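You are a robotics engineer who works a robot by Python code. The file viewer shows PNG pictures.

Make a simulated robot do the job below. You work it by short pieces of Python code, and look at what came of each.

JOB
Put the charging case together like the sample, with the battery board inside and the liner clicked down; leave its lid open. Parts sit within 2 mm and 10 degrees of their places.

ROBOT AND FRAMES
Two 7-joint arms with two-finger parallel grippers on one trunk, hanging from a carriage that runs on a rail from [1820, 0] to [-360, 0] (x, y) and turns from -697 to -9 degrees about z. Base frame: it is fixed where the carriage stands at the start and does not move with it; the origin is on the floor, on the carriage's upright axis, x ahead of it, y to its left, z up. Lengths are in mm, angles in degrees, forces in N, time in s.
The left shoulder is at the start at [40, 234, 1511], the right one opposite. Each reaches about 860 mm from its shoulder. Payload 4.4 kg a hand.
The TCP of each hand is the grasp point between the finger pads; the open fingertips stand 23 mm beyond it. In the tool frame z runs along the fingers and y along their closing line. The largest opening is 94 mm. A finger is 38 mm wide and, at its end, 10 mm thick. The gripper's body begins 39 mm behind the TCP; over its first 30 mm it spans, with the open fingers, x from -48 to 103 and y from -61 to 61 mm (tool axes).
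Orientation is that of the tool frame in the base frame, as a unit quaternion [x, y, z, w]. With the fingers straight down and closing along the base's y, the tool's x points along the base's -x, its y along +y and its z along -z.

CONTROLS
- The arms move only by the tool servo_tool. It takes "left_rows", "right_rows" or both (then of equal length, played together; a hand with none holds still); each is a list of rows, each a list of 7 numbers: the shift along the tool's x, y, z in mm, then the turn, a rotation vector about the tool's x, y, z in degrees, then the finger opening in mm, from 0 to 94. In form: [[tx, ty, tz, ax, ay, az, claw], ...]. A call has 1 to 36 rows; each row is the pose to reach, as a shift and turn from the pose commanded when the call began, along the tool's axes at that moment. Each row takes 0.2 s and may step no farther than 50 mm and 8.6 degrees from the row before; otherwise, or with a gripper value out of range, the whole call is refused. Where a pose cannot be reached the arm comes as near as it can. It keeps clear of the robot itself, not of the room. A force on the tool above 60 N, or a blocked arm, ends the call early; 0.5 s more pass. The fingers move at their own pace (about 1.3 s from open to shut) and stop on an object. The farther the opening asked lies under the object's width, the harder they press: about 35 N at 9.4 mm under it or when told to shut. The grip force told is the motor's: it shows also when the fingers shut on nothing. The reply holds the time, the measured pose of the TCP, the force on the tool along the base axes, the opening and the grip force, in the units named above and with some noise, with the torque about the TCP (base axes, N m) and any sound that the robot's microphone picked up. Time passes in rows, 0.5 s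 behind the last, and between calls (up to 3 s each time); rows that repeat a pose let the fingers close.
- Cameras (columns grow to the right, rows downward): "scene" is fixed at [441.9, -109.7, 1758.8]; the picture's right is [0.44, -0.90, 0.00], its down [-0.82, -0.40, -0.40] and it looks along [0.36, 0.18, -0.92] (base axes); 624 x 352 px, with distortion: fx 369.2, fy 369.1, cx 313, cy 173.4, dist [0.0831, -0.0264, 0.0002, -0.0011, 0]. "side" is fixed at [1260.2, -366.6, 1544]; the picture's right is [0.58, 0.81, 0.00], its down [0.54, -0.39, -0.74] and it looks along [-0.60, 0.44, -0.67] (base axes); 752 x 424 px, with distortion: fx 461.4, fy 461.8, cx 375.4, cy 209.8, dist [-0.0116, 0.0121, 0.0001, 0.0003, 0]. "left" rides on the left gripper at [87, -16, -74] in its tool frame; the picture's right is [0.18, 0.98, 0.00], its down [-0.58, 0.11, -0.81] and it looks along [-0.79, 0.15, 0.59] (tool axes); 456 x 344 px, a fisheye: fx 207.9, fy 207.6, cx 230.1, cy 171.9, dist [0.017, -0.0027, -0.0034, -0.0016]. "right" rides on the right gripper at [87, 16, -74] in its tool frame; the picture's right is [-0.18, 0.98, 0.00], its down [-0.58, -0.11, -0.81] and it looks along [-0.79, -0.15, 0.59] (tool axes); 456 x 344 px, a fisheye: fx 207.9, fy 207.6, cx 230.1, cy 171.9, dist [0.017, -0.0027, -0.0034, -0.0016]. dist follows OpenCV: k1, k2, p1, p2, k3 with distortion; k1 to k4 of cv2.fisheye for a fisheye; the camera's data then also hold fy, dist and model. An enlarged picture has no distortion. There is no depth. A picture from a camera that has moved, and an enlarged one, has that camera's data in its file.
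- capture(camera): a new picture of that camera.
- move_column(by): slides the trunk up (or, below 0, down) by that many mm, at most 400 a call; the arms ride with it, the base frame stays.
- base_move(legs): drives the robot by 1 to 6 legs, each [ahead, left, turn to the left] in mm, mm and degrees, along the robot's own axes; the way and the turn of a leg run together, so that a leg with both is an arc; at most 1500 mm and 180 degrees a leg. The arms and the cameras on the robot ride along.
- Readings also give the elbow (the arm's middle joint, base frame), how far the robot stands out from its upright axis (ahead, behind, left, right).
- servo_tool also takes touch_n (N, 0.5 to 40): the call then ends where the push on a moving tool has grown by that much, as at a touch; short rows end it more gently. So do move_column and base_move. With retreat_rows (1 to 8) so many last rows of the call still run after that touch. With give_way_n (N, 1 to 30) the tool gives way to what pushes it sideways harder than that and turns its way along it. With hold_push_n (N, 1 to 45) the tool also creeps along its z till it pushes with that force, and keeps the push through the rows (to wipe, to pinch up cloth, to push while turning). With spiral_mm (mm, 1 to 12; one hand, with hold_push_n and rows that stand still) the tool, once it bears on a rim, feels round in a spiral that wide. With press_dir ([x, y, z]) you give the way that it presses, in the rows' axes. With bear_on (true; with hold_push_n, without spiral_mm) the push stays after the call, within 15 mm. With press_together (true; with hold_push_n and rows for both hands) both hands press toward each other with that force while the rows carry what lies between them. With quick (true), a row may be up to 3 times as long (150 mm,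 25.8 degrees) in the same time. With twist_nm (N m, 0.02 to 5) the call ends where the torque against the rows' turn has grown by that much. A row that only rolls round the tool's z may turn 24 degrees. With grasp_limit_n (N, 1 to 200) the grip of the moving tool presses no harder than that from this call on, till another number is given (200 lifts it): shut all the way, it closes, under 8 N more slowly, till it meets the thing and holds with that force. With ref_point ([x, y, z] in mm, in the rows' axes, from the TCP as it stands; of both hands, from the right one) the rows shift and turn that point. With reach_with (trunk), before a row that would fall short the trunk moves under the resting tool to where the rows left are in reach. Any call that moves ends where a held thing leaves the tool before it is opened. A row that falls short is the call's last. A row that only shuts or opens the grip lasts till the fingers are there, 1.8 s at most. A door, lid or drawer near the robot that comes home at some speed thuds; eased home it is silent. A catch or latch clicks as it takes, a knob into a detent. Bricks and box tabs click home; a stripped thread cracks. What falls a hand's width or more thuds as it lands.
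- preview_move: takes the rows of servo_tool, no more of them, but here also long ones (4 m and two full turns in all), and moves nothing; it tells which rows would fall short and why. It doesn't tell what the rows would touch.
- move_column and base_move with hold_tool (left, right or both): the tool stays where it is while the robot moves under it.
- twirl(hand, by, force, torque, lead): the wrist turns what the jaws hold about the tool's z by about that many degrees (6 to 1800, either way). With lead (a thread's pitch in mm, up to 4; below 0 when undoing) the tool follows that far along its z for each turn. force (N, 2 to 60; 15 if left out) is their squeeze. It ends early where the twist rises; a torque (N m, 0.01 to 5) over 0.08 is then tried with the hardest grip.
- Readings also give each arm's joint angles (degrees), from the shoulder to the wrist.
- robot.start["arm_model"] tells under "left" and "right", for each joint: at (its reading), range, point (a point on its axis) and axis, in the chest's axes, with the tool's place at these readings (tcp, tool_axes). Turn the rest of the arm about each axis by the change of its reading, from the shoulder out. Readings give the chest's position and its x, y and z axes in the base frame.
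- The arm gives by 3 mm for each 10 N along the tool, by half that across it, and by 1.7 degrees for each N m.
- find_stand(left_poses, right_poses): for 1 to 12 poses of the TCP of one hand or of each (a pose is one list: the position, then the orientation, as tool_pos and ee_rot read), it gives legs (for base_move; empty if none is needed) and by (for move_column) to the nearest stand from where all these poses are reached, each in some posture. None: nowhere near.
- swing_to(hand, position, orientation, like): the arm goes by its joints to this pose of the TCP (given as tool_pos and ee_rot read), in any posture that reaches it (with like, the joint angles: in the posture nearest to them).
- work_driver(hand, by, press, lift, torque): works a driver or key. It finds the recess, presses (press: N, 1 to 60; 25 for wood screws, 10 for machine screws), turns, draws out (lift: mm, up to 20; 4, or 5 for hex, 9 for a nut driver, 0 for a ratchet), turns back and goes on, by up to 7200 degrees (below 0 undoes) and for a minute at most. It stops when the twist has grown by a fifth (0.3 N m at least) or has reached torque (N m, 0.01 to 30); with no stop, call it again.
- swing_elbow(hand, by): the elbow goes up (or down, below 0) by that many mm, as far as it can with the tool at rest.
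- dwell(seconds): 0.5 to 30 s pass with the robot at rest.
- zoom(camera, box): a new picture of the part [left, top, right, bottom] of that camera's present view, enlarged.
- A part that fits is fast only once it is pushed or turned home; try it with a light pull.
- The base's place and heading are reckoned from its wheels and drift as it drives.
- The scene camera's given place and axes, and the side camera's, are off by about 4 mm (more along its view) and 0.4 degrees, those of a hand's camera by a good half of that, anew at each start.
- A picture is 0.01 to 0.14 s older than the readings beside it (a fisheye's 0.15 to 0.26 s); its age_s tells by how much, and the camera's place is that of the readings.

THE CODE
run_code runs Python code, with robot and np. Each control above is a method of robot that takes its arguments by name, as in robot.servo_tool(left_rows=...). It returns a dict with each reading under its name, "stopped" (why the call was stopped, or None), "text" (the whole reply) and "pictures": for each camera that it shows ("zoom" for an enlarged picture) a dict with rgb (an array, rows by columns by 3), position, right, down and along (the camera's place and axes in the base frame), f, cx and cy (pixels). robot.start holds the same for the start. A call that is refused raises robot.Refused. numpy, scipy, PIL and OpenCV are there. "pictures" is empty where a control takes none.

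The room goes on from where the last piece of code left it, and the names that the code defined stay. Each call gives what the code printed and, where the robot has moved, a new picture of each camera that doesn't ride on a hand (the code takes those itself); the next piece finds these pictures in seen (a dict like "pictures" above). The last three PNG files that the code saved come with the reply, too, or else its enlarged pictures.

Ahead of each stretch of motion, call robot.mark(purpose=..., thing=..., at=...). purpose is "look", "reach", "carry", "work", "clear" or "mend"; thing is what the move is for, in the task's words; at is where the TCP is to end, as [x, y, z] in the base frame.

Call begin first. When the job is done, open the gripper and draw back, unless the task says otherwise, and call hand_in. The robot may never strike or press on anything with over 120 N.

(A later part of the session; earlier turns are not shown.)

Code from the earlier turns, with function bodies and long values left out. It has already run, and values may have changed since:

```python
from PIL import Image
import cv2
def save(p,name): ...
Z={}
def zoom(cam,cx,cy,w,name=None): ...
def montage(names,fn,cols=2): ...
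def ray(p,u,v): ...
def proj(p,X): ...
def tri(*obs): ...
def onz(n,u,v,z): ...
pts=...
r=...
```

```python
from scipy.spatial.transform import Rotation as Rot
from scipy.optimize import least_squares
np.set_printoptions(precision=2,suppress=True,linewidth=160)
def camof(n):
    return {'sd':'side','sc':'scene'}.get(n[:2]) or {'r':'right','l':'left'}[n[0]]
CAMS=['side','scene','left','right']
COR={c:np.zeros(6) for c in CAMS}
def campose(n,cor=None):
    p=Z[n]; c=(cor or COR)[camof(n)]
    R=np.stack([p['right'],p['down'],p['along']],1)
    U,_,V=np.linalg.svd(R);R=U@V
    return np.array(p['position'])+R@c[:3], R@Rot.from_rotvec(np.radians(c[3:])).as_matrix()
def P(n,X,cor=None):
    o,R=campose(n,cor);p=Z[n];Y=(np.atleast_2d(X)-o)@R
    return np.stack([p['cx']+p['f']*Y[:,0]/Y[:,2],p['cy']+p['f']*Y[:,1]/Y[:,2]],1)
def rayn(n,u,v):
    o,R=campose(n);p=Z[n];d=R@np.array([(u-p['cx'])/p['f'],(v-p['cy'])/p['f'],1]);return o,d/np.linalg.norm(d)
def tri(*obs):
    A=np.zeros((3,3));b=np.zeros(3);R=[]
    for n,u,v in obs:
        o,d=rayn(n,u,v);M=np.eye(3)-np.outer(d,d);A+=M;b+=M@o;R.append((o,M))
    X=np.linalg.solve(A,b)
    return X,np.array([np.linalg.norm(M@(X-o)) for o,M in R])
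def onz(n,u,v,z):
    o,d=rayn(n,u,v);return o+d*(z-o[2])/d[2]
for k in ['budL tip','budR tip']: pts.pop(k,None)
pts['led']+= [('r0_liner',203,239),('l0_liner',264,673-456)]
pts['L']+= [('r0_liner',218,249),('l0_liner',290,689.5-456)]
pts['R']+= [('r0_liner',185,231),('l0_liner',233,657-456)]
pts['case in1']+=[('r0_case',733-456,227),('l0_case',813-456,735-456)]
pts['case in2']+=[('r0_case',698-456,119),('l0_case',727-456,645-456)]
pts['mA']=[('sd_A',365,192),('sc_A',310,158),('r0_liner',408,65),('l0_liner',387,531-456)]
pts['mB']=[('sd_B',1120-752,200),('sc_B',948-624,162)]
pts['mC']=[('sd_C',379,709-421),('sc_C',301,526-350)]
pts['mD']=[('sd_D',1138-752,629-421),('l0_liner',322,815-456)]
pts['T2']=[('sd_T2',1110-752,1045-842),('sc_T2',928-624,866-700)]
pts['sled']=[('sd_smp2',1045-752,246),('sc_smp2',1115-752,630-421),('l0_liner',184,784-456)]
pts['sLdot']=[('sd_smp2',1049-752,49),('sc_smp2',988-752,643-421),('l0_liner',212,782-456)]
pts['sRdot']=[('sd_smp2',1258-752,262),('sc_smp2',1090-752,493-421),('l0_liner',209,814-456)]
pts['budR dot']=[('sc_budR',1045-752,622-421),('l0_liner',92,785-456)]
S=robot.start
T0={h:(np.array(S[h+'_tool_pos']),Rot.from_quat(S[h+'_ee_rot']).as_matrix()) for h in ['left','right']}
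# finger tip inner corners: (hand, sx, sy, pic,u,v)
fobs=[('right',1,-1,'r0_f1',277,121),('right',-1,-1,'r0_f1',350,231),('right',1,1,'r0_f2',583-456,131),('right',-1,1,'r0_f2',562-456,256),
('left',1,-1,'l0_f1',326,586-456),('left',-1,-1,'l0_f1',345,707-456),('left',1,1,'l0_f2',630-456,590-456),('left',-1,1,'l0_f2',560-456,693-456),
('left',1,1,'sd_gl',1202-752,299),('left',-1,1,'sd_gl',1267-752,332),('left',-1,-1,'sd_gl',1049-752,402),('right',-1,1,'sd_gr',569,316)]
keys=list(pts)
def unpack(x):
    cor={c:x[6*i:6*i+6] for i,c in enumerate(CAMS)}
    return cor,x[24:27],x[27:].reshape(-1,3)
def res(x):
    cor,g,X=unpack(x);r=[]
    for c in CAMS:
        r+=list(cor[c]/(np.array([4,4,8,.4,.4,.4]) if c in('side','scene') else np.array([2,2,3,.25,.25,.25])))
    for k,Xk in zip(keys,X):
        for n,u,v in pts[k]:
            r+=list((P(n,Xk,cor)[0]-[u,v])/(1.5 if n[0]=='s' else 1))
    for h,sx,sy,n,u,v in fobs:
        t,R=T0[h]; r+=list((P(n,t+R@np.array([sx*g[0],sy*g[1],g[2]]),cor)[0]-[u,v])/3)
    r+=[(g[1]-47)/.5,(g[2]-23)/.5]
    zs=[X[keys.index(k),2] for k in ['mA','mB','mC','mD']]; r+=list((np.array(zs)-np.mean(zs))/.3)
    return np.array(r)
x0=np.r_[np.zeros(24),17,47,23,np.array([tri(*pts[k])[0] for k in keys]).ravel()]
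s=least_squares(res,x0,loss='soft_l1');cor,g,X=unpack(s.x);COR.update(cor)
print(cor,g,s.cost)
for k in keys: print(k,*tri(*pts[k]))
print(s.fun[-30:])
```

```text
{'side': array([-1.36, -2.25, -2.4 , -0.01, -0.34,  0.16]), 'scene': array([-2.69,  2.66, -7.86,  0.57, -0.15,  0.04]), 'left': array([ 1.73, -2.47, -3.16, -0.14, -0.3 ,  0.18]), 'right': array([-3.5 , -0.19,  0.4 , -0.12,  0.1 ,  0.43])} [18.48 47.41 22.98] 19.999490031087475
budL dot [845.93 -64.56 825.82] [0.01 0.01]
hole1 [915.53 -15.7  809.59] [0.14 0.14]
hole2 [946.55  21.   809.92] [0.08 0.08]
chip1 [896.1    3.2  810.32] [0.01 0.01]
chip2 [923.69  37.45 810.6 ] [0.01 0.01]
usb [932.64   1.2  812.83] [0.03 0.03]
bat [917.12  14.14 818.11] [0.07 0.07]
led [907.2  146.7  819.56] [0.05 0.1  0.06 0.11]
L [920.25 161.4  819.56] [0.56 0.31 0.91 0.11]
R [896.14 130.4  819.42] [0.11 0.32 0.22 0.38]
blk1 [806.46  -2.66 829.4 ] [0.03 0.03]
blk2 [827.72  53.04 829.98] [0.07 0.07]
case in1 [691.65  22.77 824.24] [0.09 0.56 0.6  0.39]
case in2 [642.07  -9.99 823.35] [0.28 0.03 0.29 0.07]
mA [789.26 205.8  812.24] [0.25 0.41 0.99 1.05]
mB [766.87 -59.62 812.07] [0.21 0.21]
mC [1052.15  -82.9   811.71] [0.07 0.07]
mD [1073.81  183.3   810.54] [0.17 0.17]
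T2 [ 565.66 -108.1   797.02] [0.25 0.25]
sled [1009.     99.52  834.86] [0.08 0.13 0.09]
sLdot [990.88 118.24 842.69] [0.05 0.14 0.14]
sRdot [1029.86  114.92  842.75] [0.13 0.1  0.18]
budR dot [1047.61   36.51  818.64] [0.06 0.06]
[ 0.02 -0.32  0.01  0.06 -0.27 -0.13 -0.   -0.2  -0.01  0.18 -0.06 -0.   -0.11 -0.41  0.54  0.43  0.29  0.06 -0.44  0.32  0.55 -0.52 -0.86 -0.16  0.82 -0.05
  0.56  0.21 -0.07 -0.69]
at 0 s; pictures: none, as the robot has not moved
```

```python
def Rz(a): return Rot.from_euler('z',a,degrees=True).as_matrix()
def rect(n,o,R,xr=(-40,40),yr=(-30,30),s=8,grid=True,gain=1.0,label=None):
    xs=np.arange(xr[0]*s,xr[1]*s)/s; ys=np.arange(yr[1]*s,yr[0]*s,-1)/s
    gx,gy=np.meshgrid(xs,ys)
    X=np.array(o)+gx.reshape(-1,1)*R[:,0]+gy.reshape(-1,1)*R[:,1]
    uv=P(n,X).astype(np.float32).reshape(*gx.shape,2)
    im=cv2.remap(Z[n]['rgb'],uv[...,0],uv[...,1],cv2.INTER_CUBIC)
    im=np.clip(255*(im/255.)**(1/gain),0,255).astype(np.uint8)
    if grid:
        for x in range(int(np.ceil(xr[0]/5))*5,xr[1],5):
            for y in range(int(np.ceil(yr[0]/5))*5,yr[1]+1,5):
                u,v=int((x-xr[0])*s),int((yr[1]-y)*s)
                cv2.drawMarker(im,(u,v),(255,255,0) if x and y else (0,255,255),cv2.MARKER_CROSS,5 if (x%10 or y%10) else 9,1)
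            if x%10==0: cv2.putText(im,str(x),(int((x-xr[0])*s)-8,12),0,.4,(255,255,0),1)
        for y in range(int(np.ceil(yr[0]/10))*10,yr[1],10): cv2.putText(im,str(y),(2,int((yr[1]-y)*s)+4),0,.4,(255,255,0),1)
    cv2.putText(im,label or n,(30,im.shape[0]-6),0,.5,(255,255,255),1)
    return im
def mont(ims,fn,cols=2):
    H=max(i.shape[0] for i in ims);W=max(i.shape[1] for i in ims)
    rows=(len(ims)+cols-1)//cols
    M=np.zeros((rows*H,cols*W,3),np.uint8)
    for k,i in enumerate(ims):
        M[(k//cols)*H:(k//cols)*H+i.shape[0],(k%cols)*W:(k%cols)*W+i.shape[1]]=i
    Image.fromarray(M).save(fn)
Rc=Rz(213.5); oc=np.array([666.86,6.39,823.8])+Rc[:,1]*21
Rb=Rz(49.8); ob=np.array([931.04,2.65,809.75])+Rb[:,1]*15
Rl=Rz(232.1); ol=np.array([907.2,146.7,819.5])+Rl[:,1]*17
mont([rect(n,oc,Rc,gain=1.5) for n in ['sc_case','sd_case','r0_case','l0_case']],'a.png')
mont([rect(n,ob+[0,0,dz],Rb,gain=1.3) for dz in (0,8.4) for n in ['sc_board','sd_board']],'b.png')
Rs=Rz(-4.87); os_=np.array([1009,99.52,834.8])+Rs[:,1]*17
mont([rect(n,ol,Rl,gain=1.5) for n in ['sc_liner','sd_liner']]+[rect(n,os_,Rs,gain=1.3) for n in ['sc_smp','sd_smp']],'c.png')
```

```text
at 0 s; pictures: a.png, b.png, c.png
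```

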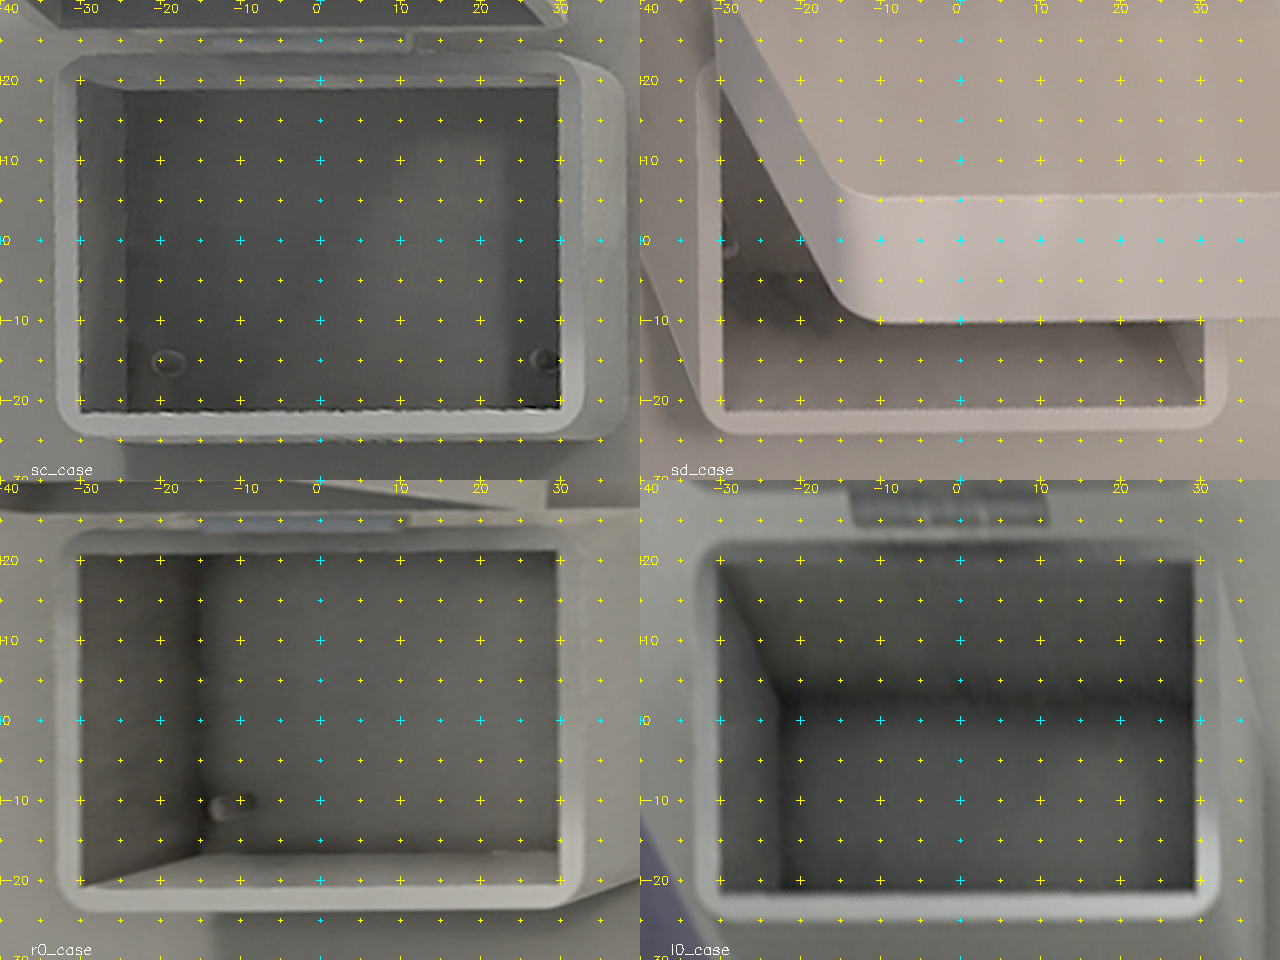

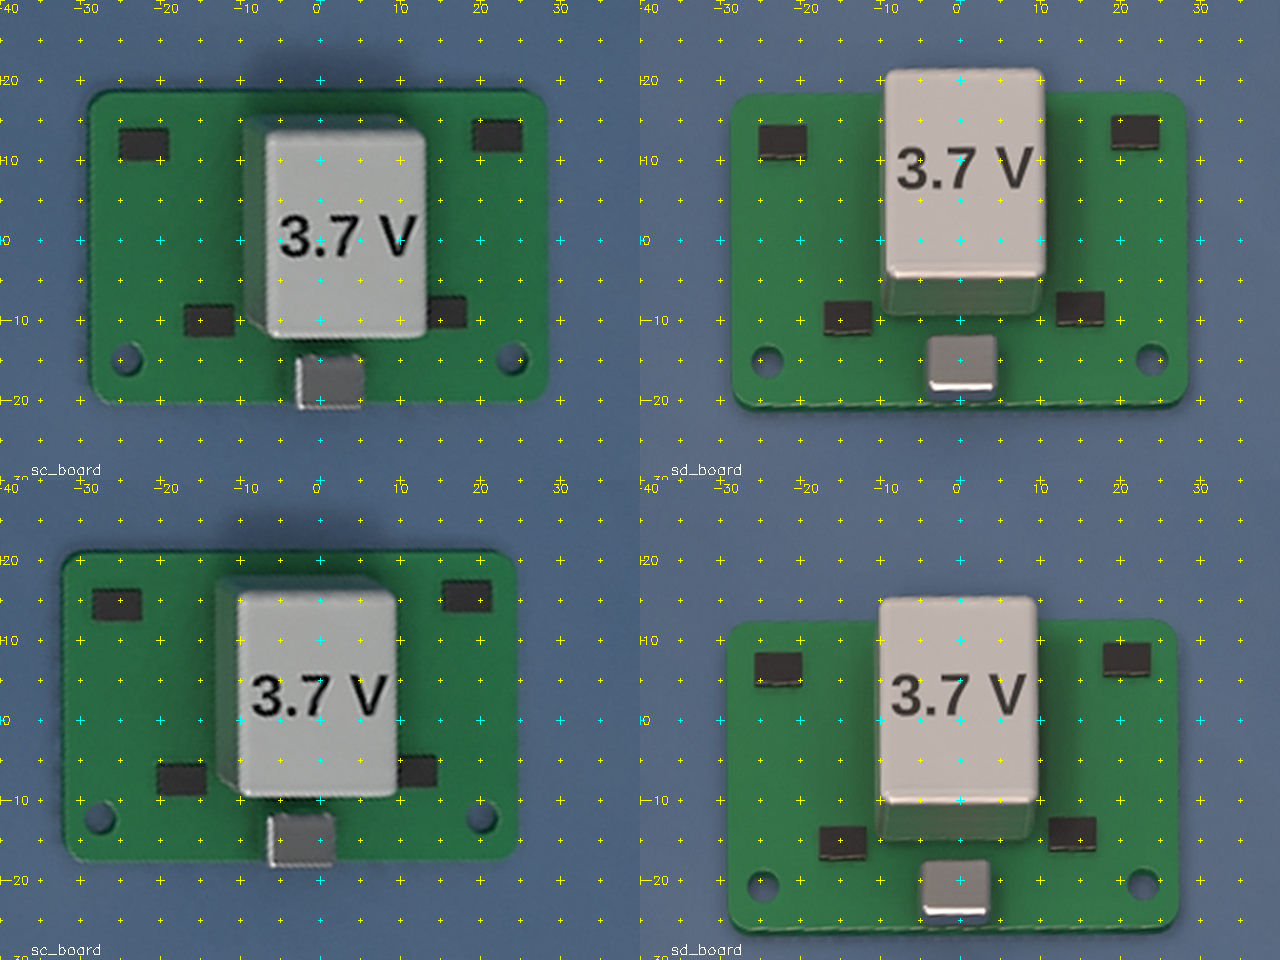

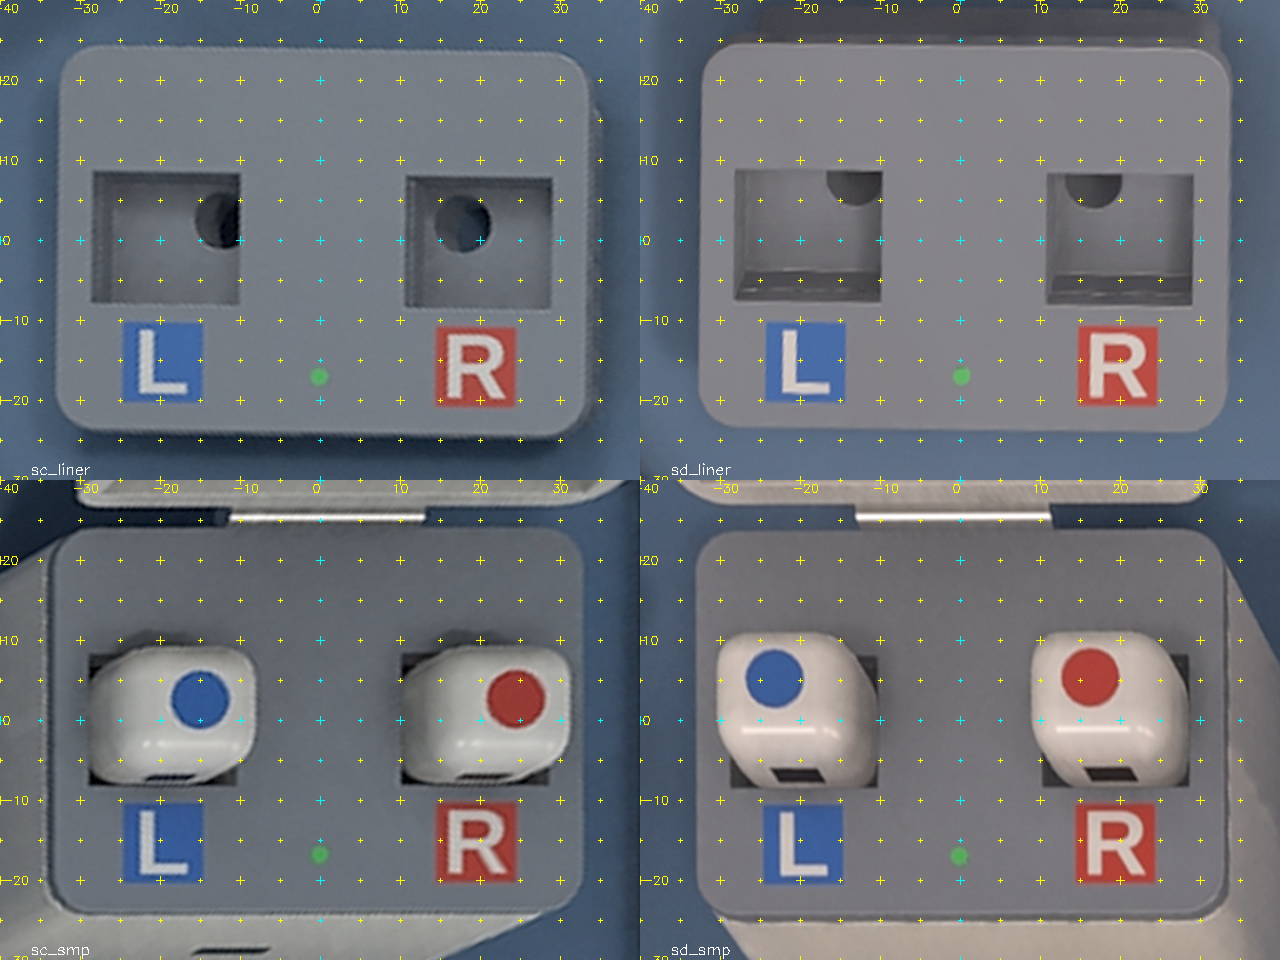

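```python
def crop(n,u,v,w,s=4,h=None):
    h=h or w
    M=np.array([[s,0,-(u-w/2)*s],[0,s,-(v-h/2)*s]],float)
    return cv2.warpAffine(Z[n]['rgb'],M,(int(w*s),int(h*s)),flags=cv2.INTER_CUBIC),M
from scipy.spatial import ConvexHull
from scipy.ndimage import map_coordinates,gaussian_filter
_i=np.arange(400)+.5;_ph=np.arccos(1-2*_i/400);_th=np.pi*(1+5**.5)*_i
SPH=np.stack([np.cos(_th)*np.sin(_ph),np.sin(_th)*np.sin(_ph),np.cos(_ph)],1)
COR8=np.array([[a,b,c] for a in(-1,1) for b in(-1,1) for c in(-1,1)],float)
# shape: hx,hy,hz,r, sx,sy, stem r, stem bottom z, dot r
BS=np.array([8.5,7.5,6.5,4.5,3.7,2.7,2.8,-23,3.6])
def bud_curves(n,t,R,side,sh):
    o,_=campose(n);v=t-o;v/=np.linalg.norm(v)
    a=np.cross(v,[0.3,0.1,1]);a/=np.linalg.norm(a);b=np.cross(v,a)
    th=np.linspace(0,2*np.pi,72,endpoint=False);D=np.outer(np.cos(th),a)+np.outer(np.sin(th),b)
    C=(COR8*(sh[:3]-sh[3]))@R.T+t
    uv=P(n,(C[:,None]+sh[3]*D[None]).reshape(-1,3));head=uv[ConvexHull(uv).vertices]
    cir=np.stack([np.cos(th),np.sin(th),0*th],1)
    sc=np.array([sh[4]*(1 if side=='L' else -1),sh[5],0])
    uv=P(n,np.r_[cir*sh[6]+sc+[0,0,-sh[2]+1],cir*sh[6]+sc+[0,0,sh[7]+.7],cir*(sh[6]-.7)+sc+[0,0,sh[7]]]@R.T+t);stem=uv[ConvexHull(uv).vertices]
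    uv=P(n,(cir*sh[8]+[0,0,sh[2]+.1])@R.T+t)
    dot=uv[ConvexHull(uv).vertices] if R[:,2]@v<-.25 else None
    return head,stem,dot
def sdist(poly,q):
    e=np.roll(poly,-1,0)-poly;nn=np.stack([e[:,1],-e[:,0]],1);nn/=np.linalg.norm(nn,axis=1)[:,None]
    return ((q[:,None]-poly[None])*nn[None]).sum(2).max(1)
def resample(poly,N):
    p=np.r_[poly,poly[:1]];s=np.r_[0,np.cumsum(np.linalg.norm(np.diff(p,axis=0),axis=1))]
    t=np.linspace(0,s[-1],N,endpoint=False);q=np.stack([np.interp(t,s,p[:,0]),np.interp(t,s,p[:,1])],1)
    d=np.roll(q,-1,0)-np.roll(q,1,0);nn=np.stack([d[:,1],-d[:,0]],1);return q,nn/np.linalg.norm(nn,axis=1)[:,None]
_G={}
def edgefind(n,q,nn,w,thr=2.0):
    key=(n,id(Z[n]['rgb']))
    if key not in _G:_G[key]=gaussian_filter(Z[n]['rgb'].astype(float),(0.8,0.8,0))
    im=_G[key];s=np.arange(-w,w+.01,.25);pp=q[:,None]+s[None,:,None]*nn[:,None]
    pr=np.stack([map_coordinates(im[...,c],[pp[...,1],pp[...,0]],order=1,mode='nearest') for c in range(3)],2)
    g=gaussian_filter(np.linalg.norm(np.gradient(pr,axis=1),axis=2)*4,(0,2));k=(g*np.exp(-.5*(s/w)**2)).argmax(1)
    ok=(g[np.arange(len(q)),k]>thr)&(k>1)&(k<len(s)-2)&(q[:,0]>2)&(q[:,1]>2)&(q[:,0]<im.shape[1]-3)&(q[:,1]<im.shape[0]-3)
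    return q+s[k][:,None]*nn,ok
def bud_show(views,t,R,side,sh,E=None,size=480):
    ims=[]
    for n in views:
        c=P(n,t+R@[0,0,-7])[0];w=Z[n]['f']*42/((t-campose(n)[0])@campose(n)[1][:,2])
        im,M=crop(n,*c,w,size/w)
        for cu in bud_curves(n,t,R,side,sh):
            if cu is not None: cv2.polylines(im,[((cu@M[:,:2].T+M[:,2])*16).astype(np.int32)],True,(0,255,0),1,cv2.LINE_AA,4)
        mk=P(n,np.array([[-3,-sh[1],-1.5],[3,-sh[1],-1.5],[3,-sh[1],1.5],[-3,-sh[1],1.5]])@R.T+t)
        if R[:,1]@(t-campose(n)[0])>0: cv2.polylines(im,[((mk@M[:,:2].T+M[:,2])*16).astype(np.int32)],True,(255,0,255),1,cv2.LINE_AA,4)
        ims.append(im)
    return ims
man={'L':{'sd_budL':([(380,134),(350,141),(325,152),(316,170),(313,195),(330,229),(348,258),(368,265),(395,258),(422,248),(435,226),(439,205),(422,172),(402,142)],[(313,203),(303,233),(296,258),(303,273),(318,278),(332,269),(338,255)],[(361,170),(383,152),(409,174),(388,192)]),
 'sc_budL':([(305,127),(290,134),(278,152),(268,172),(273,197),(293,210),(313,216),(333,206),(346,186),(353,168),(348,147),(328,135)],[(302,220),(302,238),(315,250),(328,238),(328,220)],[(292,157),(309,143),(326,156),(309,170)])},
 'R':{'sd_budR':([(380,121),(350,127),(312,137),(286,152),(277,178),(286,212),(303,233),(325,239),(360,231),(420,203),(427,183),(418,148),(402,127)],[(388,225),(405,275),(420,319),(440,326),(463,312),(446,260),(428,210)],[]),
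 'sc_budR':([(308,151),(285,158),(272,178),(268,198),(286,220),(312,234),(332,226),(346,205),(349,189),(332,167)],[(318,149),(332,142),(346,135),(354,146),(350,155),(334,164)],[(281,200),(292,187),(306,203),(295,216)])}}
def bud_res(x,side,obs,sh):
    t=x[:3];R=Rot.from_rotvec(x[3:6]).as_matrix();r=[]
    for n,ob_ in obs.items():
        cs=bud_curves(n,t,R,side,sh);sc=((t-campose(n)[0])@campose(n)[1][:,2])/Z[n]['f']
        for k,(cu,q) in enumerate(zip(cs,ob_)):
            if len(q): r+=list(sdist(cu,np.array(q,float))*sc) if cu is not None else [3]*len(q)
    return np.array(r)
BUD={}
for side,dot,tip in [('L',[845.93,-64.56,825.82],[839.2,-72.6,799.5]),('R',[1047.6,36.5,818.6],[1072.7,31.4,812])]:
    z=np.array(dot)-tip;z/=np.linalg.norm(z);out=[]
    a=np.cross(z,[0,1,.1]);a/=np.linalg.norm(a);R0=np.stack([a,np.cross(z,a),z],1)
    for roll in range(0,360,45):
        s=least_squares(bud_res,np.r_[np.array(dot)-6.5*z,Rot.from_matrix(R0@Rz(roll)).as_rotvec()],args=(side,man[side],BS),max_nfev=25,x_scale=[1,1,1,.1,.1,.1]);out.append((s.cost,s.x))
    out.sort(key=lambda a:a[0]);print(side,[round(o[0],2) for o in out]);BUD[side]=out[0][1]
s=least_squares(lambda x:np.r_[bud_res(x[:6],'L',man['L'],x[12:]),bud_res(x[6:12],'R',man['R'],x[12:]),(x[12:]-BS)*.1],np.r_[BUD['L'],BUD['R'],BS],max_nfev=30)
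BUD={'L':s.x[:6],'R':s.x[6:12]};BS=s.x[12:];print(s.cost,BS)
ims=[]
for side in 'LR':
    t=BUD[side][:3];R=Rot.from_rotvec(BUD[side][3:]).as_matrix();print(side,t,'\n',R.T)
    ims+=bud_show(list(man[side]),t,R,side,BS)
mont(ims,'a.png')
```

```text
L [np.float64(3.1), np.float64(3.1), np.float64(3.1), np.float64(3.1), np.float64(22.32), np.float64(22.32), np.float64(30.54), np.float64(30.54)]
R [np.float64(4.1), np.float64(4.1), np.float64(10.44), np.float64(10.44), np.float64(22.49), np.float64(22.49), np.float64(22.49), np.float64(45.55)]
1.0260727572150485 [  9.18   8.01   6.51   5.32   4.57   3.36   2.85 -20.71   3.66]
L [845.3  -65.94 819.39] 
 [[-0.99  0.12  0.06]
 [-0.11 -0.97  0.21]
 [ 0.09  0.2   0.98]]
R [1052.55   34.46  816.92] 
 [[-0.32 -0.95 -0.01]
 [ 0.4  -0.15  0.9 ]
 [-0.86  0.29  0.43]]
at 0 s; pictures: a.png
```

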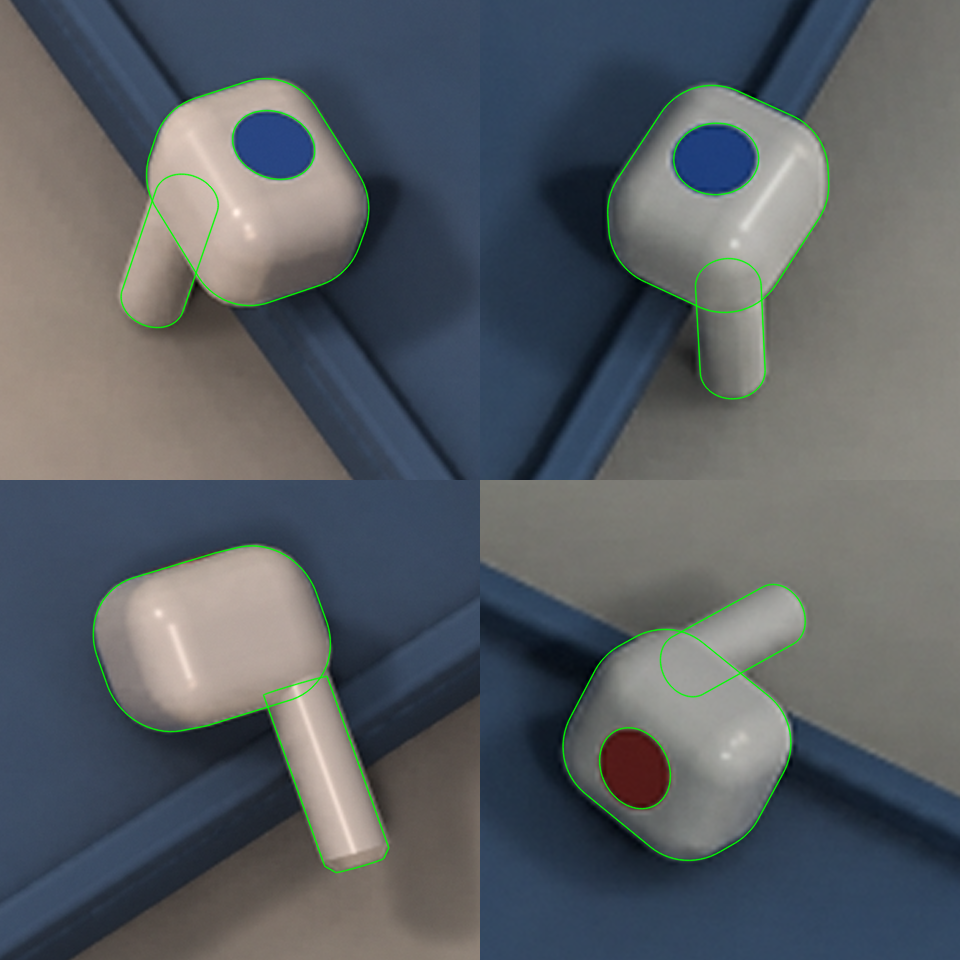

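```python
def box_edges(lo,hi):
    c=np.array([[ (lo,hi)[a][0],(lo,hi)[b][1],(lo,hi)[d][2]] for a in(0,1) for b in(0,1) for d in(0,1)],float)
    return [c[[i,j]] for i in range(8) for j in range(i) if bin(i^j).count('1')==1]
def rrect(hx,hy,r,z,cx=0,cy=0):
    q=[]
    for k,(a,b) in enumerate([(1,1),(-1,1),(-1,-1),(1,-1)]):
        for t in np.linspace(0,90,6)+90*k: q.append([cx+a*(hx-r)+r*np.cos(np.radians(t)),cy+b*(hy-r)+r*np.sin(np.radians(t)),z])
    return np.array(q+q[:1])
def overlay(n,items,s=1,gain=1.0,win=None):
    if win: im,M=crop(n,win[0],win[1],win[2],s,win[3] if len(win)>3 else None)
    else:
        h,w=Z[n]['rgb'].shape[:2]; im,M=crop(n,w/2,h/2,w,s,h)
    im=np.clip(255*(im/255.)**(1/gain),0,255).astype(np.uint8)
    for lines,t,R,col in items:
        for L in lines:
            uv=P(n,np.array(L)@R.T+t)@M[:,:2].T+M[:,2]
            if np.abs(uv).max()<2e4: cv2.polylines(im,[(uv*16).astype(np.int32)],False,col,1,cv2.LINE_AA,4)
    return im
def grip_boxes(w):
    h=w/2;B=[]
    for s in(1,-1):
        for lo,hi in [((-19,h,0),(19,h+10,23)),((-20,h,-30),(20,h+14,0)),((-22,h+1,-42),(22,h+18,-30))]:
            a=np.array(lo,float)*[1,s,1];b=np.array(hi,float)*[1,s,1];B.append((np.minimum(a,b),np.maximum(a,b)))
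    B+=[((-24,-46,-62),(24,46,-39)),((-30,-46,-98),(30,46,-62)),((-48,-17,-95),(-28,17,-50))]
    return B
def grip_lines(w): return sum([box_edges(*b) for b in grip_boxes(w)],[])
mont([overlay(n,[(grip_lines(94),*T0[h],(0,255,0))],gain=1.4) for n,h in [('sd_gr','right'),('sd_gl','left'),('sc_gr','right'),('sc_gl','left')]],'a.png')
Rc=Rz(213.9)
def lid_lines(ang,hy=25.3,hz=1.5):
    Rx=Rot.from_euler('x',-ang,degrees=True).as_matrix();h=np.array([0,hy,hz])
    return [(L-h)@Rx.T+h for L in [rrect(32.8,23.8,5,2.5),rrect(32.8,23.8,5,16)]]
def case_lines(ang=110,H=25):
    return [rrect(32.8,23.8,5,0),rrect(30,21,.01,0),rrect(32.8,23.8,5,-H),rrect(30,21,.01,-H+2.5)]+lid_lines(ang)
mont([overlay(n,[(case_lines(),oc,Rc,(0,255,0))],gain=1.3) for n in ['sd_case','sc_case','r0_case','l0_case']]+[overlay(n,[(case_lines(),os_-[0,0,1.5],Rs,(0,255,0))],gain=1.3) for n in ['sd_smp','sc_smp']],'b.png')
ok_=np.array([817.1,25.2,829.7]);Rk=Rz(85.2)
mont([rect(n,ok_+[0,0,dz],Rk,yr=(-20,20),gain=2.2) for dz in (0,-4,-22) for n in ['sc_blk','sd_blk']],'c.png')
```

```text
at 0 s; pictures: a.png, b.png, c.png
```

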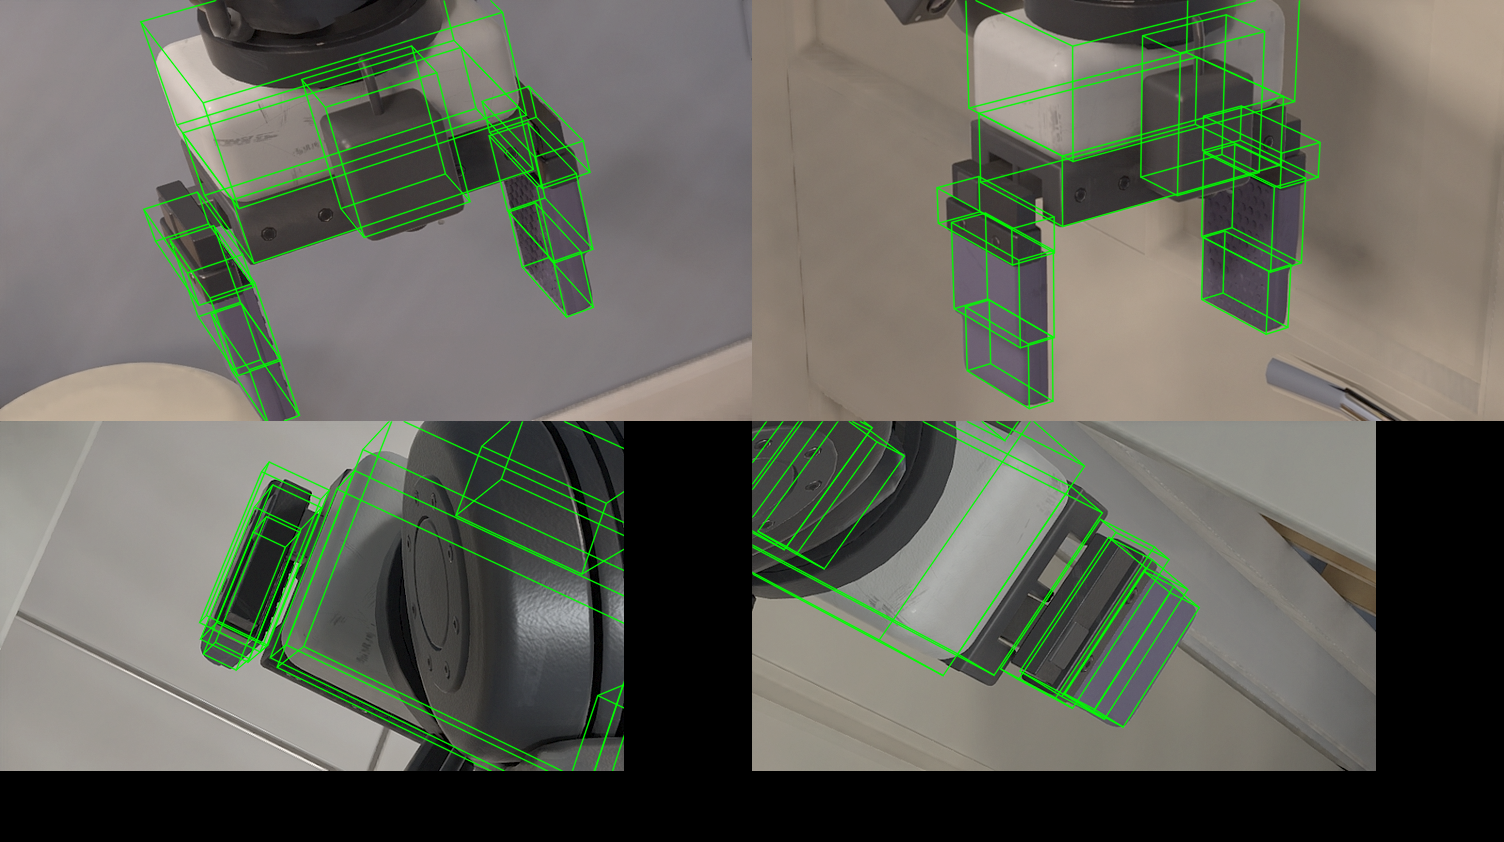

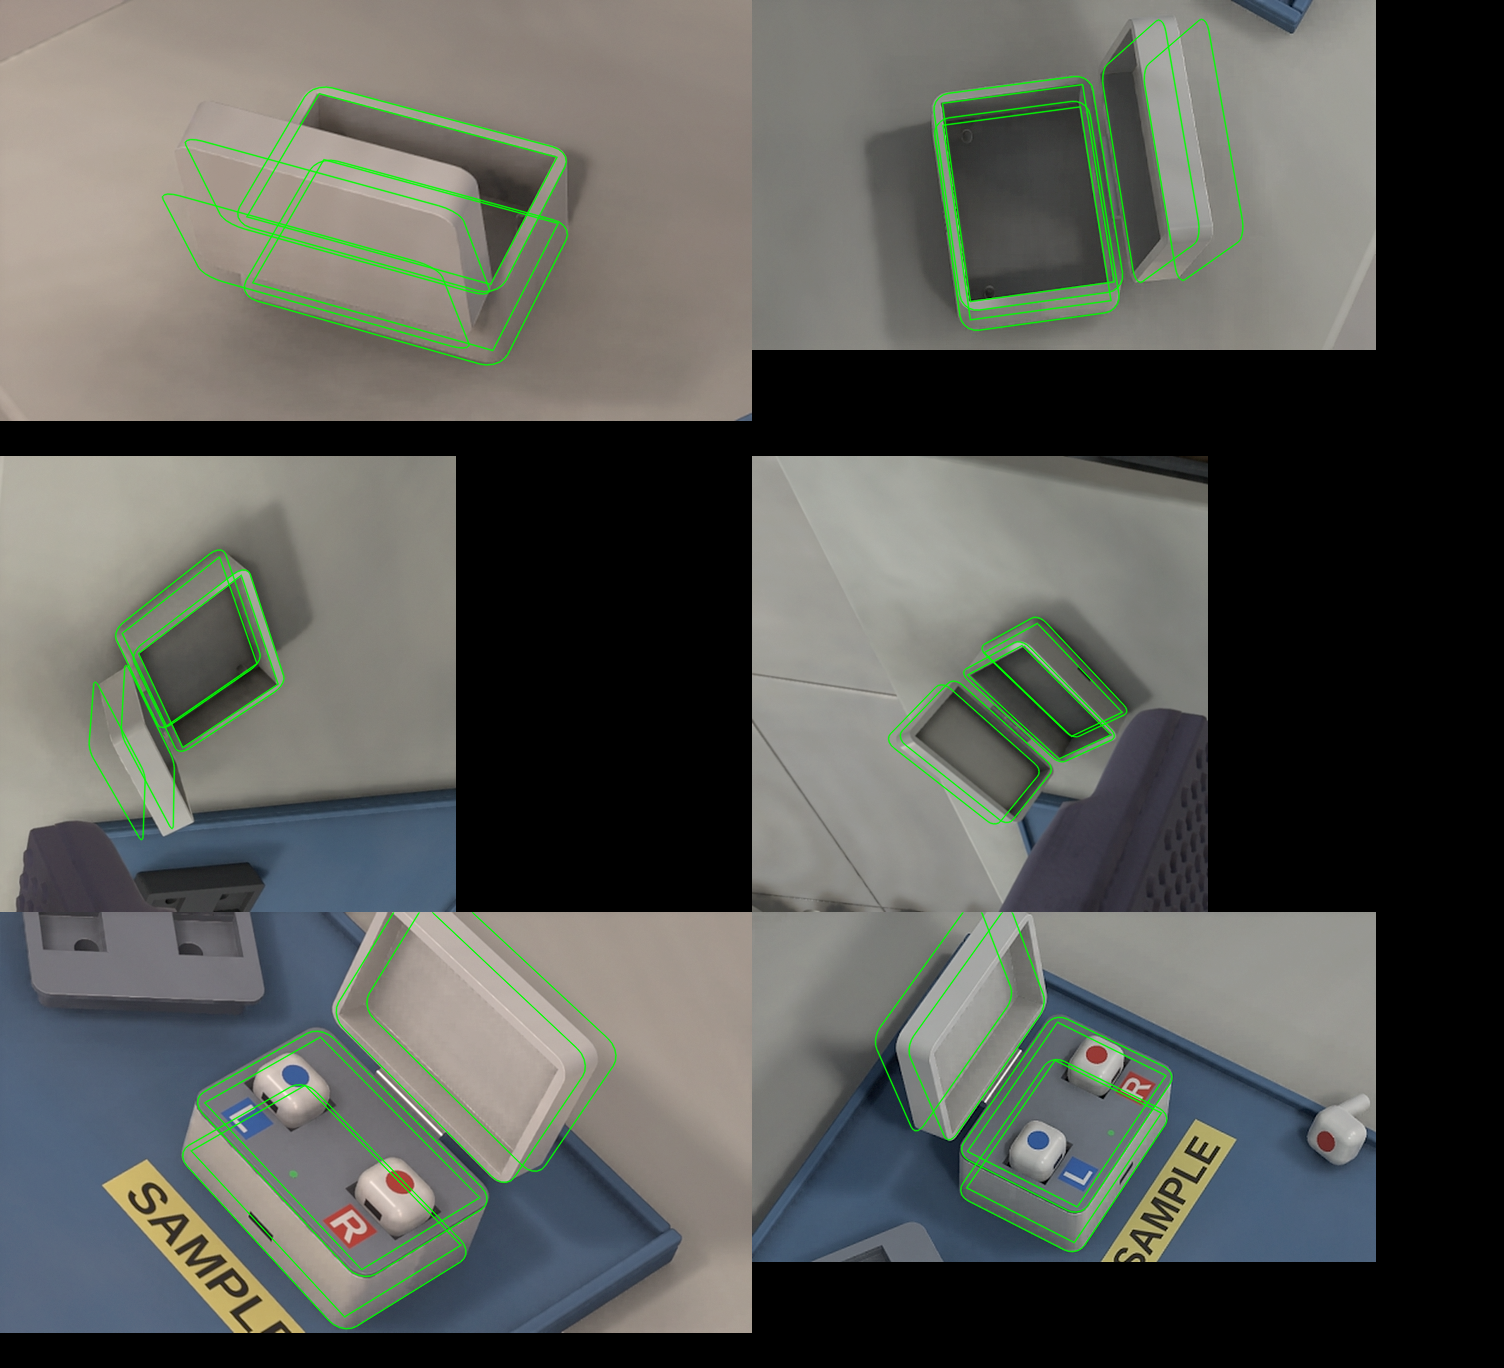

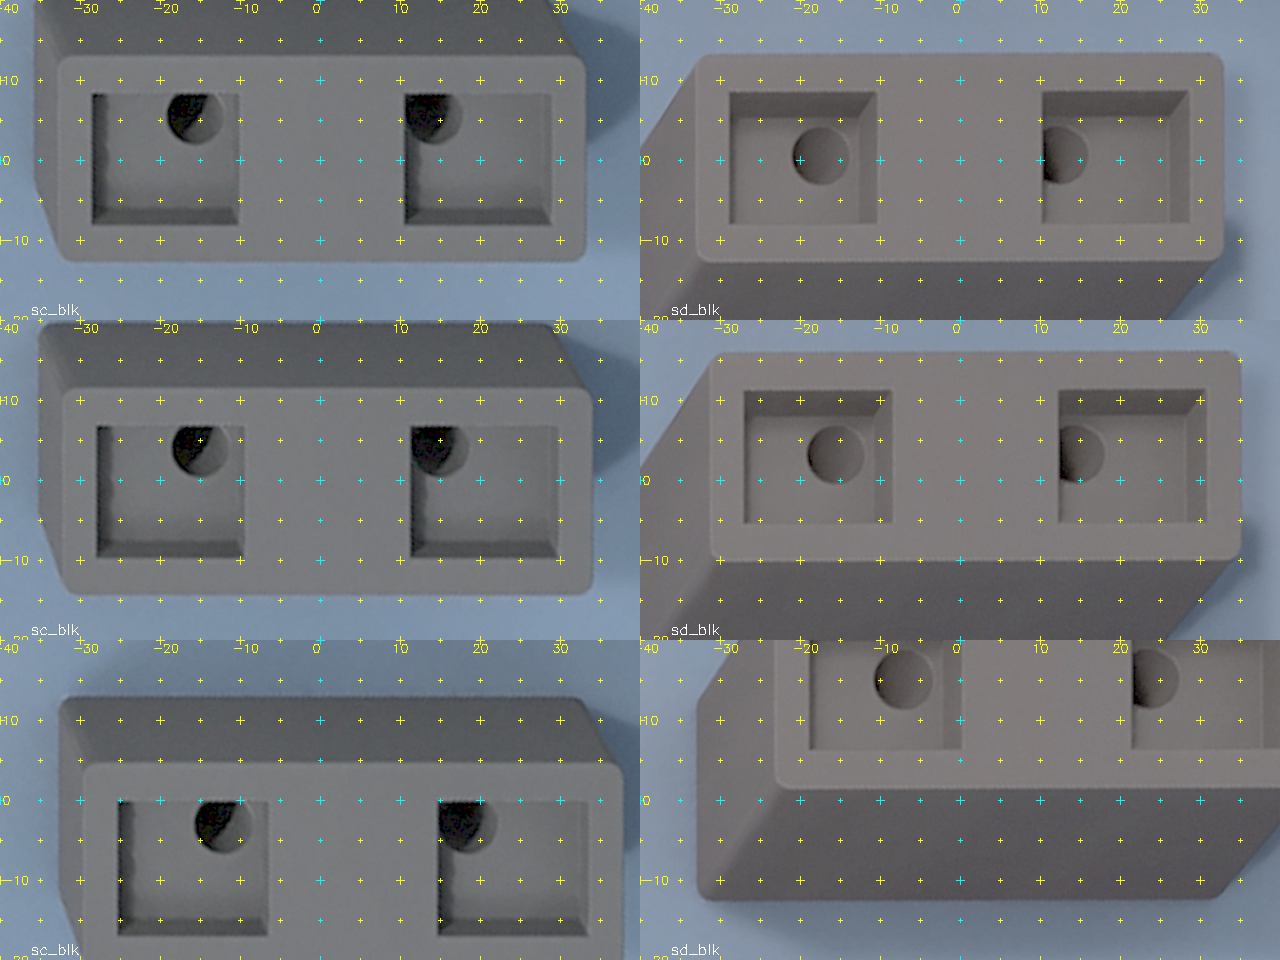

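```python
print('T1',onz('sd_T1',360,1022-842,798))
zoom('side',440,72,90,'sd_hd');zoom('left',395,85,120,'l0_hd');zoom('scene',95,270,70,'sc_lc');zoom('scene',392,325,70,'sc_rc')
montage(['sd_hd','l0_hd','sc_lc','sc_rc'],'a.png')
AM=robot.start['arm_model']
def fk(h,q):
    m=AM[h];R=np.eye(3);t=np.zeros(3);pp=[]
    for i in range(7):
        p=np.array(m['point'][i]);a=np.array(m['axis'][i]);pp.append(R@p+t)
        Ri=Rot.from_rotvec(a/np.linalg.norm(a)*np.radians(q[i]-m['at'][i])).as_matrix()
        t=R@(p-Ri@p)+t;R=R@Ri
    return R@np.array(m['tcp'])+t,R@np.array(m['tool_axes']).T,pp
def ik(h,t,R,chest,q0):
    rg=np.array(AM[h]['range'])
    def f(q):
        a,B,pp=fk(h,q);return np.r_[a+chest-t,300*Rot.from_matrix(B@R.T).as_rotvec(),.05*(q[1]-20)]
    s=least_squares(f,np.clip(q0,rg[:,0]+1,rg[:,1]-1),bounds=(rg[:,0],rg[:,1]),max_nfev=60);return s.x,np.linalg.norm(s.fun[:6]),fk(h,s.x)[2][3]+chest
def Rtool(yaw,tilt=0):
    # yaw: azimuth of tool x (camera side); tilt>0: hand leans toward camera side
    return Rz(yaw)@np.diag([1.,-1,-1])@Rot.from_euler('y',-tilt,degrees=True).as_matrix()
print(Rtool(161.4,40).T)
chest=np.array([380,0,1311.])
for h,nm,t,R,q7 in [('right','board',[920,12,835],Rtool(139.8),70),('right','case',[678,-11,828],Rtool(303.9),-70),('right','caseup',[678,-11,930],Rtool(303.9),-70),
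  ('left','liner',[920,136,838],Rtool(141.6),0),('left','case',[678,-11,845],Rtool(123.9),0),('left','caseup',[678,-11,920],Rtool(123.9),0),('left','budL',[847,-62,840],Rtool(83,12),-60),
  ('left','budR',[1046,37,840],Rtool(161.4,40),0),('left','blk',[800,46,850],Rtool(-5,-24.5),-140),('left','blk2',[819,45,853],Rtool(-5),-140)]:
    q0=np.array(AM[h]['at']);q0[6]=q7;print(h,nm,*ik(h,np.array(t),R,chest,q0))
```

```text
T1 [564.78 429.01 798.  ]
[[-0.73  0.24 -0.64]
 [ 0.32  0.95  0.  ]
 [ 0.61 -0.21 -0.77]]
right board [ 57.86   4.8  -89.98  59.26  62.92 -72.    99.02] 0.008604417176657038 [ 738.17 -234.57 1111.09]
right case [ 29.62  19.38 -79.24 106.96  32.71 -93.23 -43.9 ] 0.014115112396768036 [ 604.68 -329.63  997.92]
right caseup [  38.66   19.63  -78.64  120.18   43.37 -104.7   -34.79] 0.006225592720474371 [ 651.55 -331.29 1031.37]
left liner [ 40.43  20.   -57.82  74.13  43.59 -85.68   3.93] 1.9518976664115488e-11 [ 666.82  337.56 1047.01]
left case [ 25.1   14.85 -72.68 107.03  28.72 -99.51  20.  ] 0.04141176394111872 [585.23 301.45 980.15]
left caseup [  39.78   16.57  -81.15  116.55   43.09 -102.92   34.32] 0.02762697852447673 [ 659.02  311.52 1031.39]
left budL [ 54.06   8.4  -90.01  75.1   62.12 -65.88 -28.09] 0.005423241834893986 [ 723.7   258.09 1090.83]
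left budR [ 56.43  10.54 -89.49  54.13  31.61 -35.55  52.25] 0.0061175806891627165 [ 731.74  272.08 1104.45]
left blk [  22.66   20.    -61.66  104.56    8.74  -84.2  -121.94] 4.05061400189535e-13 [572.95 336.57 983.25]
left blk2 [  36.11   17.86  -65.56   92.17   39.77  -92.71 -123.54] 0.020611829644339746 [ 645.67  322.11 1023.54]
at 0 s; pictures: a.png
```

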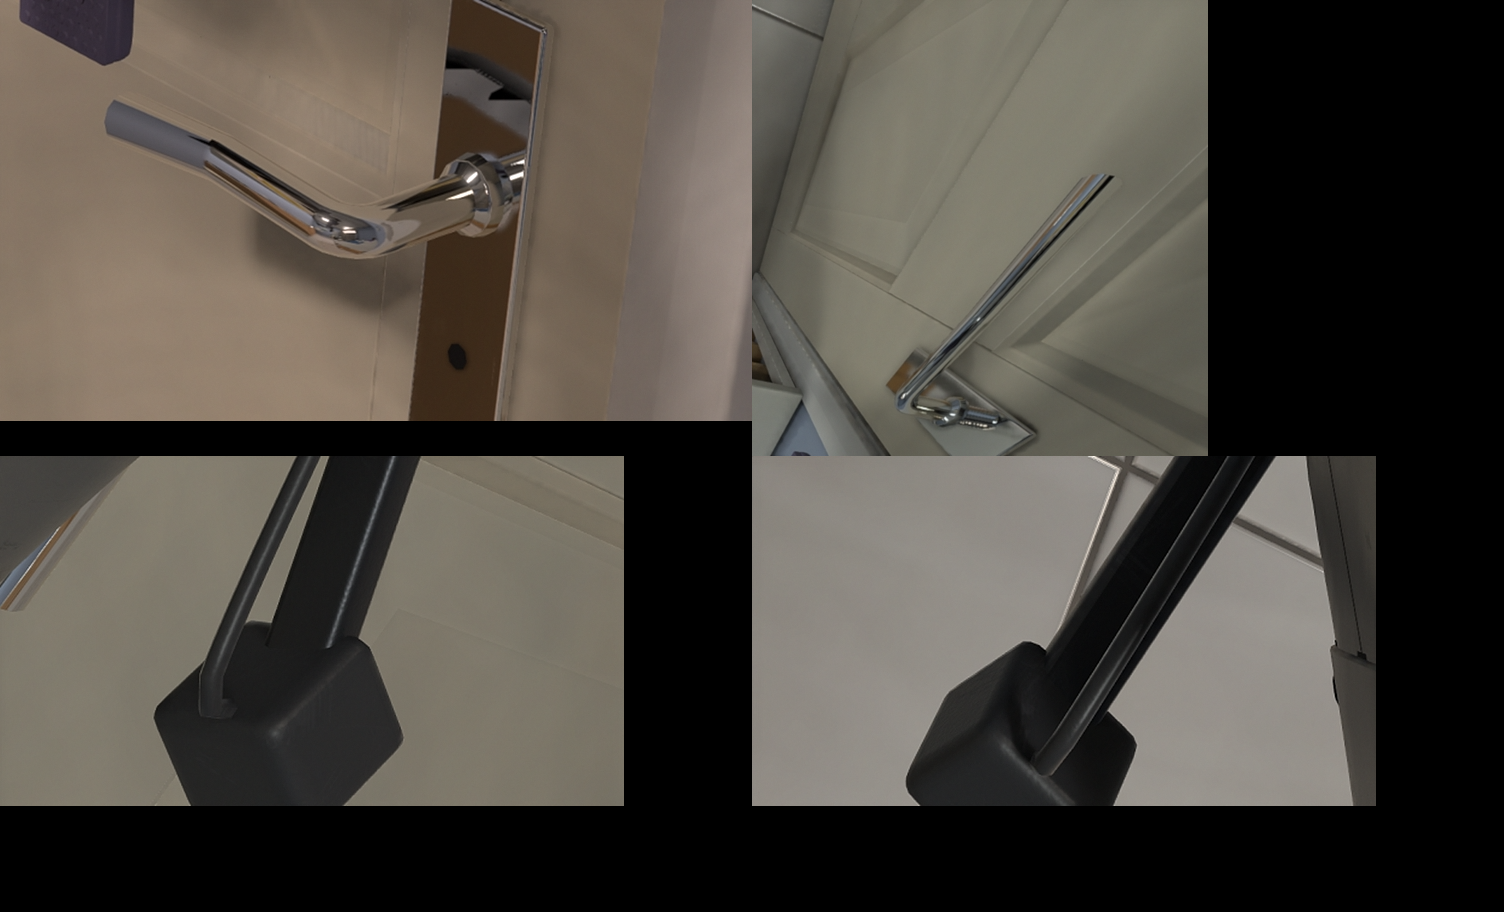

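```python
print('handle tip',tri(('sd_hd',110,117),('l0_hd',1098-752,176)))
print('bend',tri(('sd_hd',355,238),('l0_hd',905-752,403)))
print('plate',tri(('sd_hd',545,32),('l0_hd',1037-752,433)))
zoom('side',578,45,110,'sd_sw');zoom('scene',137,38,130,'sc_sw')
montage(['sd_sw','sc_sw'],'a.png')
```

```text
handle tip (array([ 343.55,  391.87, 1019.57]), array([0.44, 0.44]))
bend (array([ 457.39,  397.66, 1020.92]), array([1.37, 1.37]))
plate (array([ 445.08,  481.59, 1059.85]), array([0.41, 0.41]))
at 0 s; pictures: a.png
```

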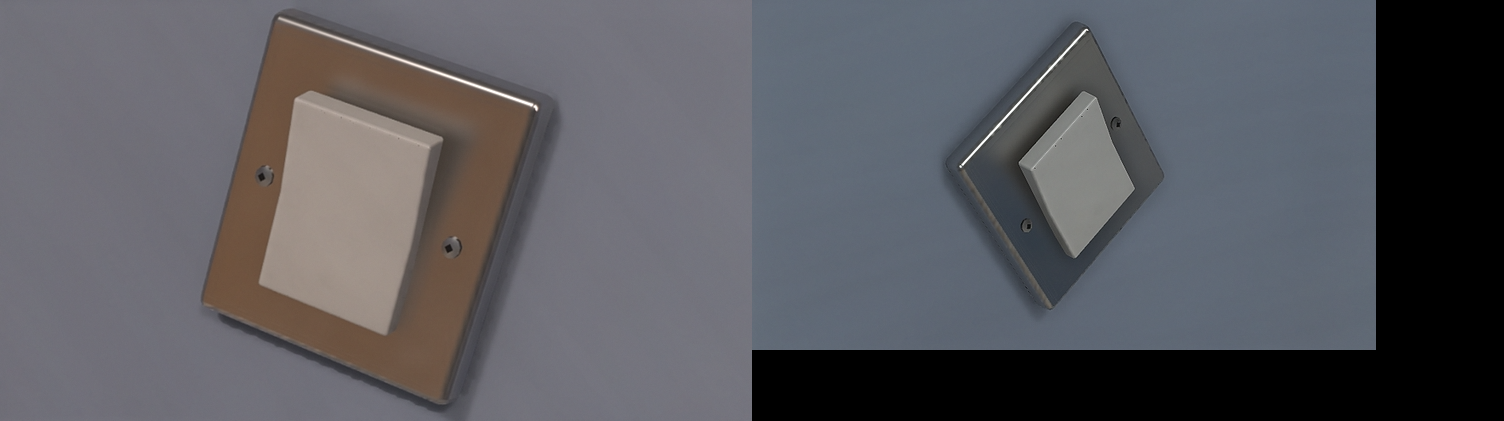

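```python
pts['sw1']=[('sd_sw',263,176),('sc_sw',1027-752,226)];pts['sw2']=[('sd_sw',450,248),('sc_sw',1117-752,122)]
for k in ['sw1','sw2']: print(tri(*pts[k]))
print(tri(('sd_sw',296,98),('sc_sw',1031-752,170)))
def ony(n,u,v,y):
    o,d=rayn(n,u,v);return o+d*(y-o[1])/d[1]
for u,v in [(497,0),(462,238),(462,0),(425,215),(367,0),(302,0)]: print(u,v,ony('sd_T1',u,v,440),ony('sd_T1',u,v,425))
```

```text
(array([ 748.14,  440.5 , 1193.35]), array([0.02, 0.02]))
(array([ 810.79,  440.13, 1193.8 ]), array([0.43, 0.43]))
(array([ 757.7 ,  431.12, 1220.38]), array([0.19, 0.19]))
497 0 [587.11 440.   856.4 ] [599.6  425.   869.23]
462 238 [588.67 440.   790.65] [601.13 425.   804.7 ]
462 0 [577.08 440.   850.91] [589.75 425.   863.84]
425 215 [576.57 440.   790.09] [589.25 425.   804.15]
367 0 [549.02 440.   835.56] [562.21 425.   848.77]
302 0 [529.09 440.   824.65] [542.65 425.   838.07]
at 0 s; pictures: none, as the robot has not moved
```

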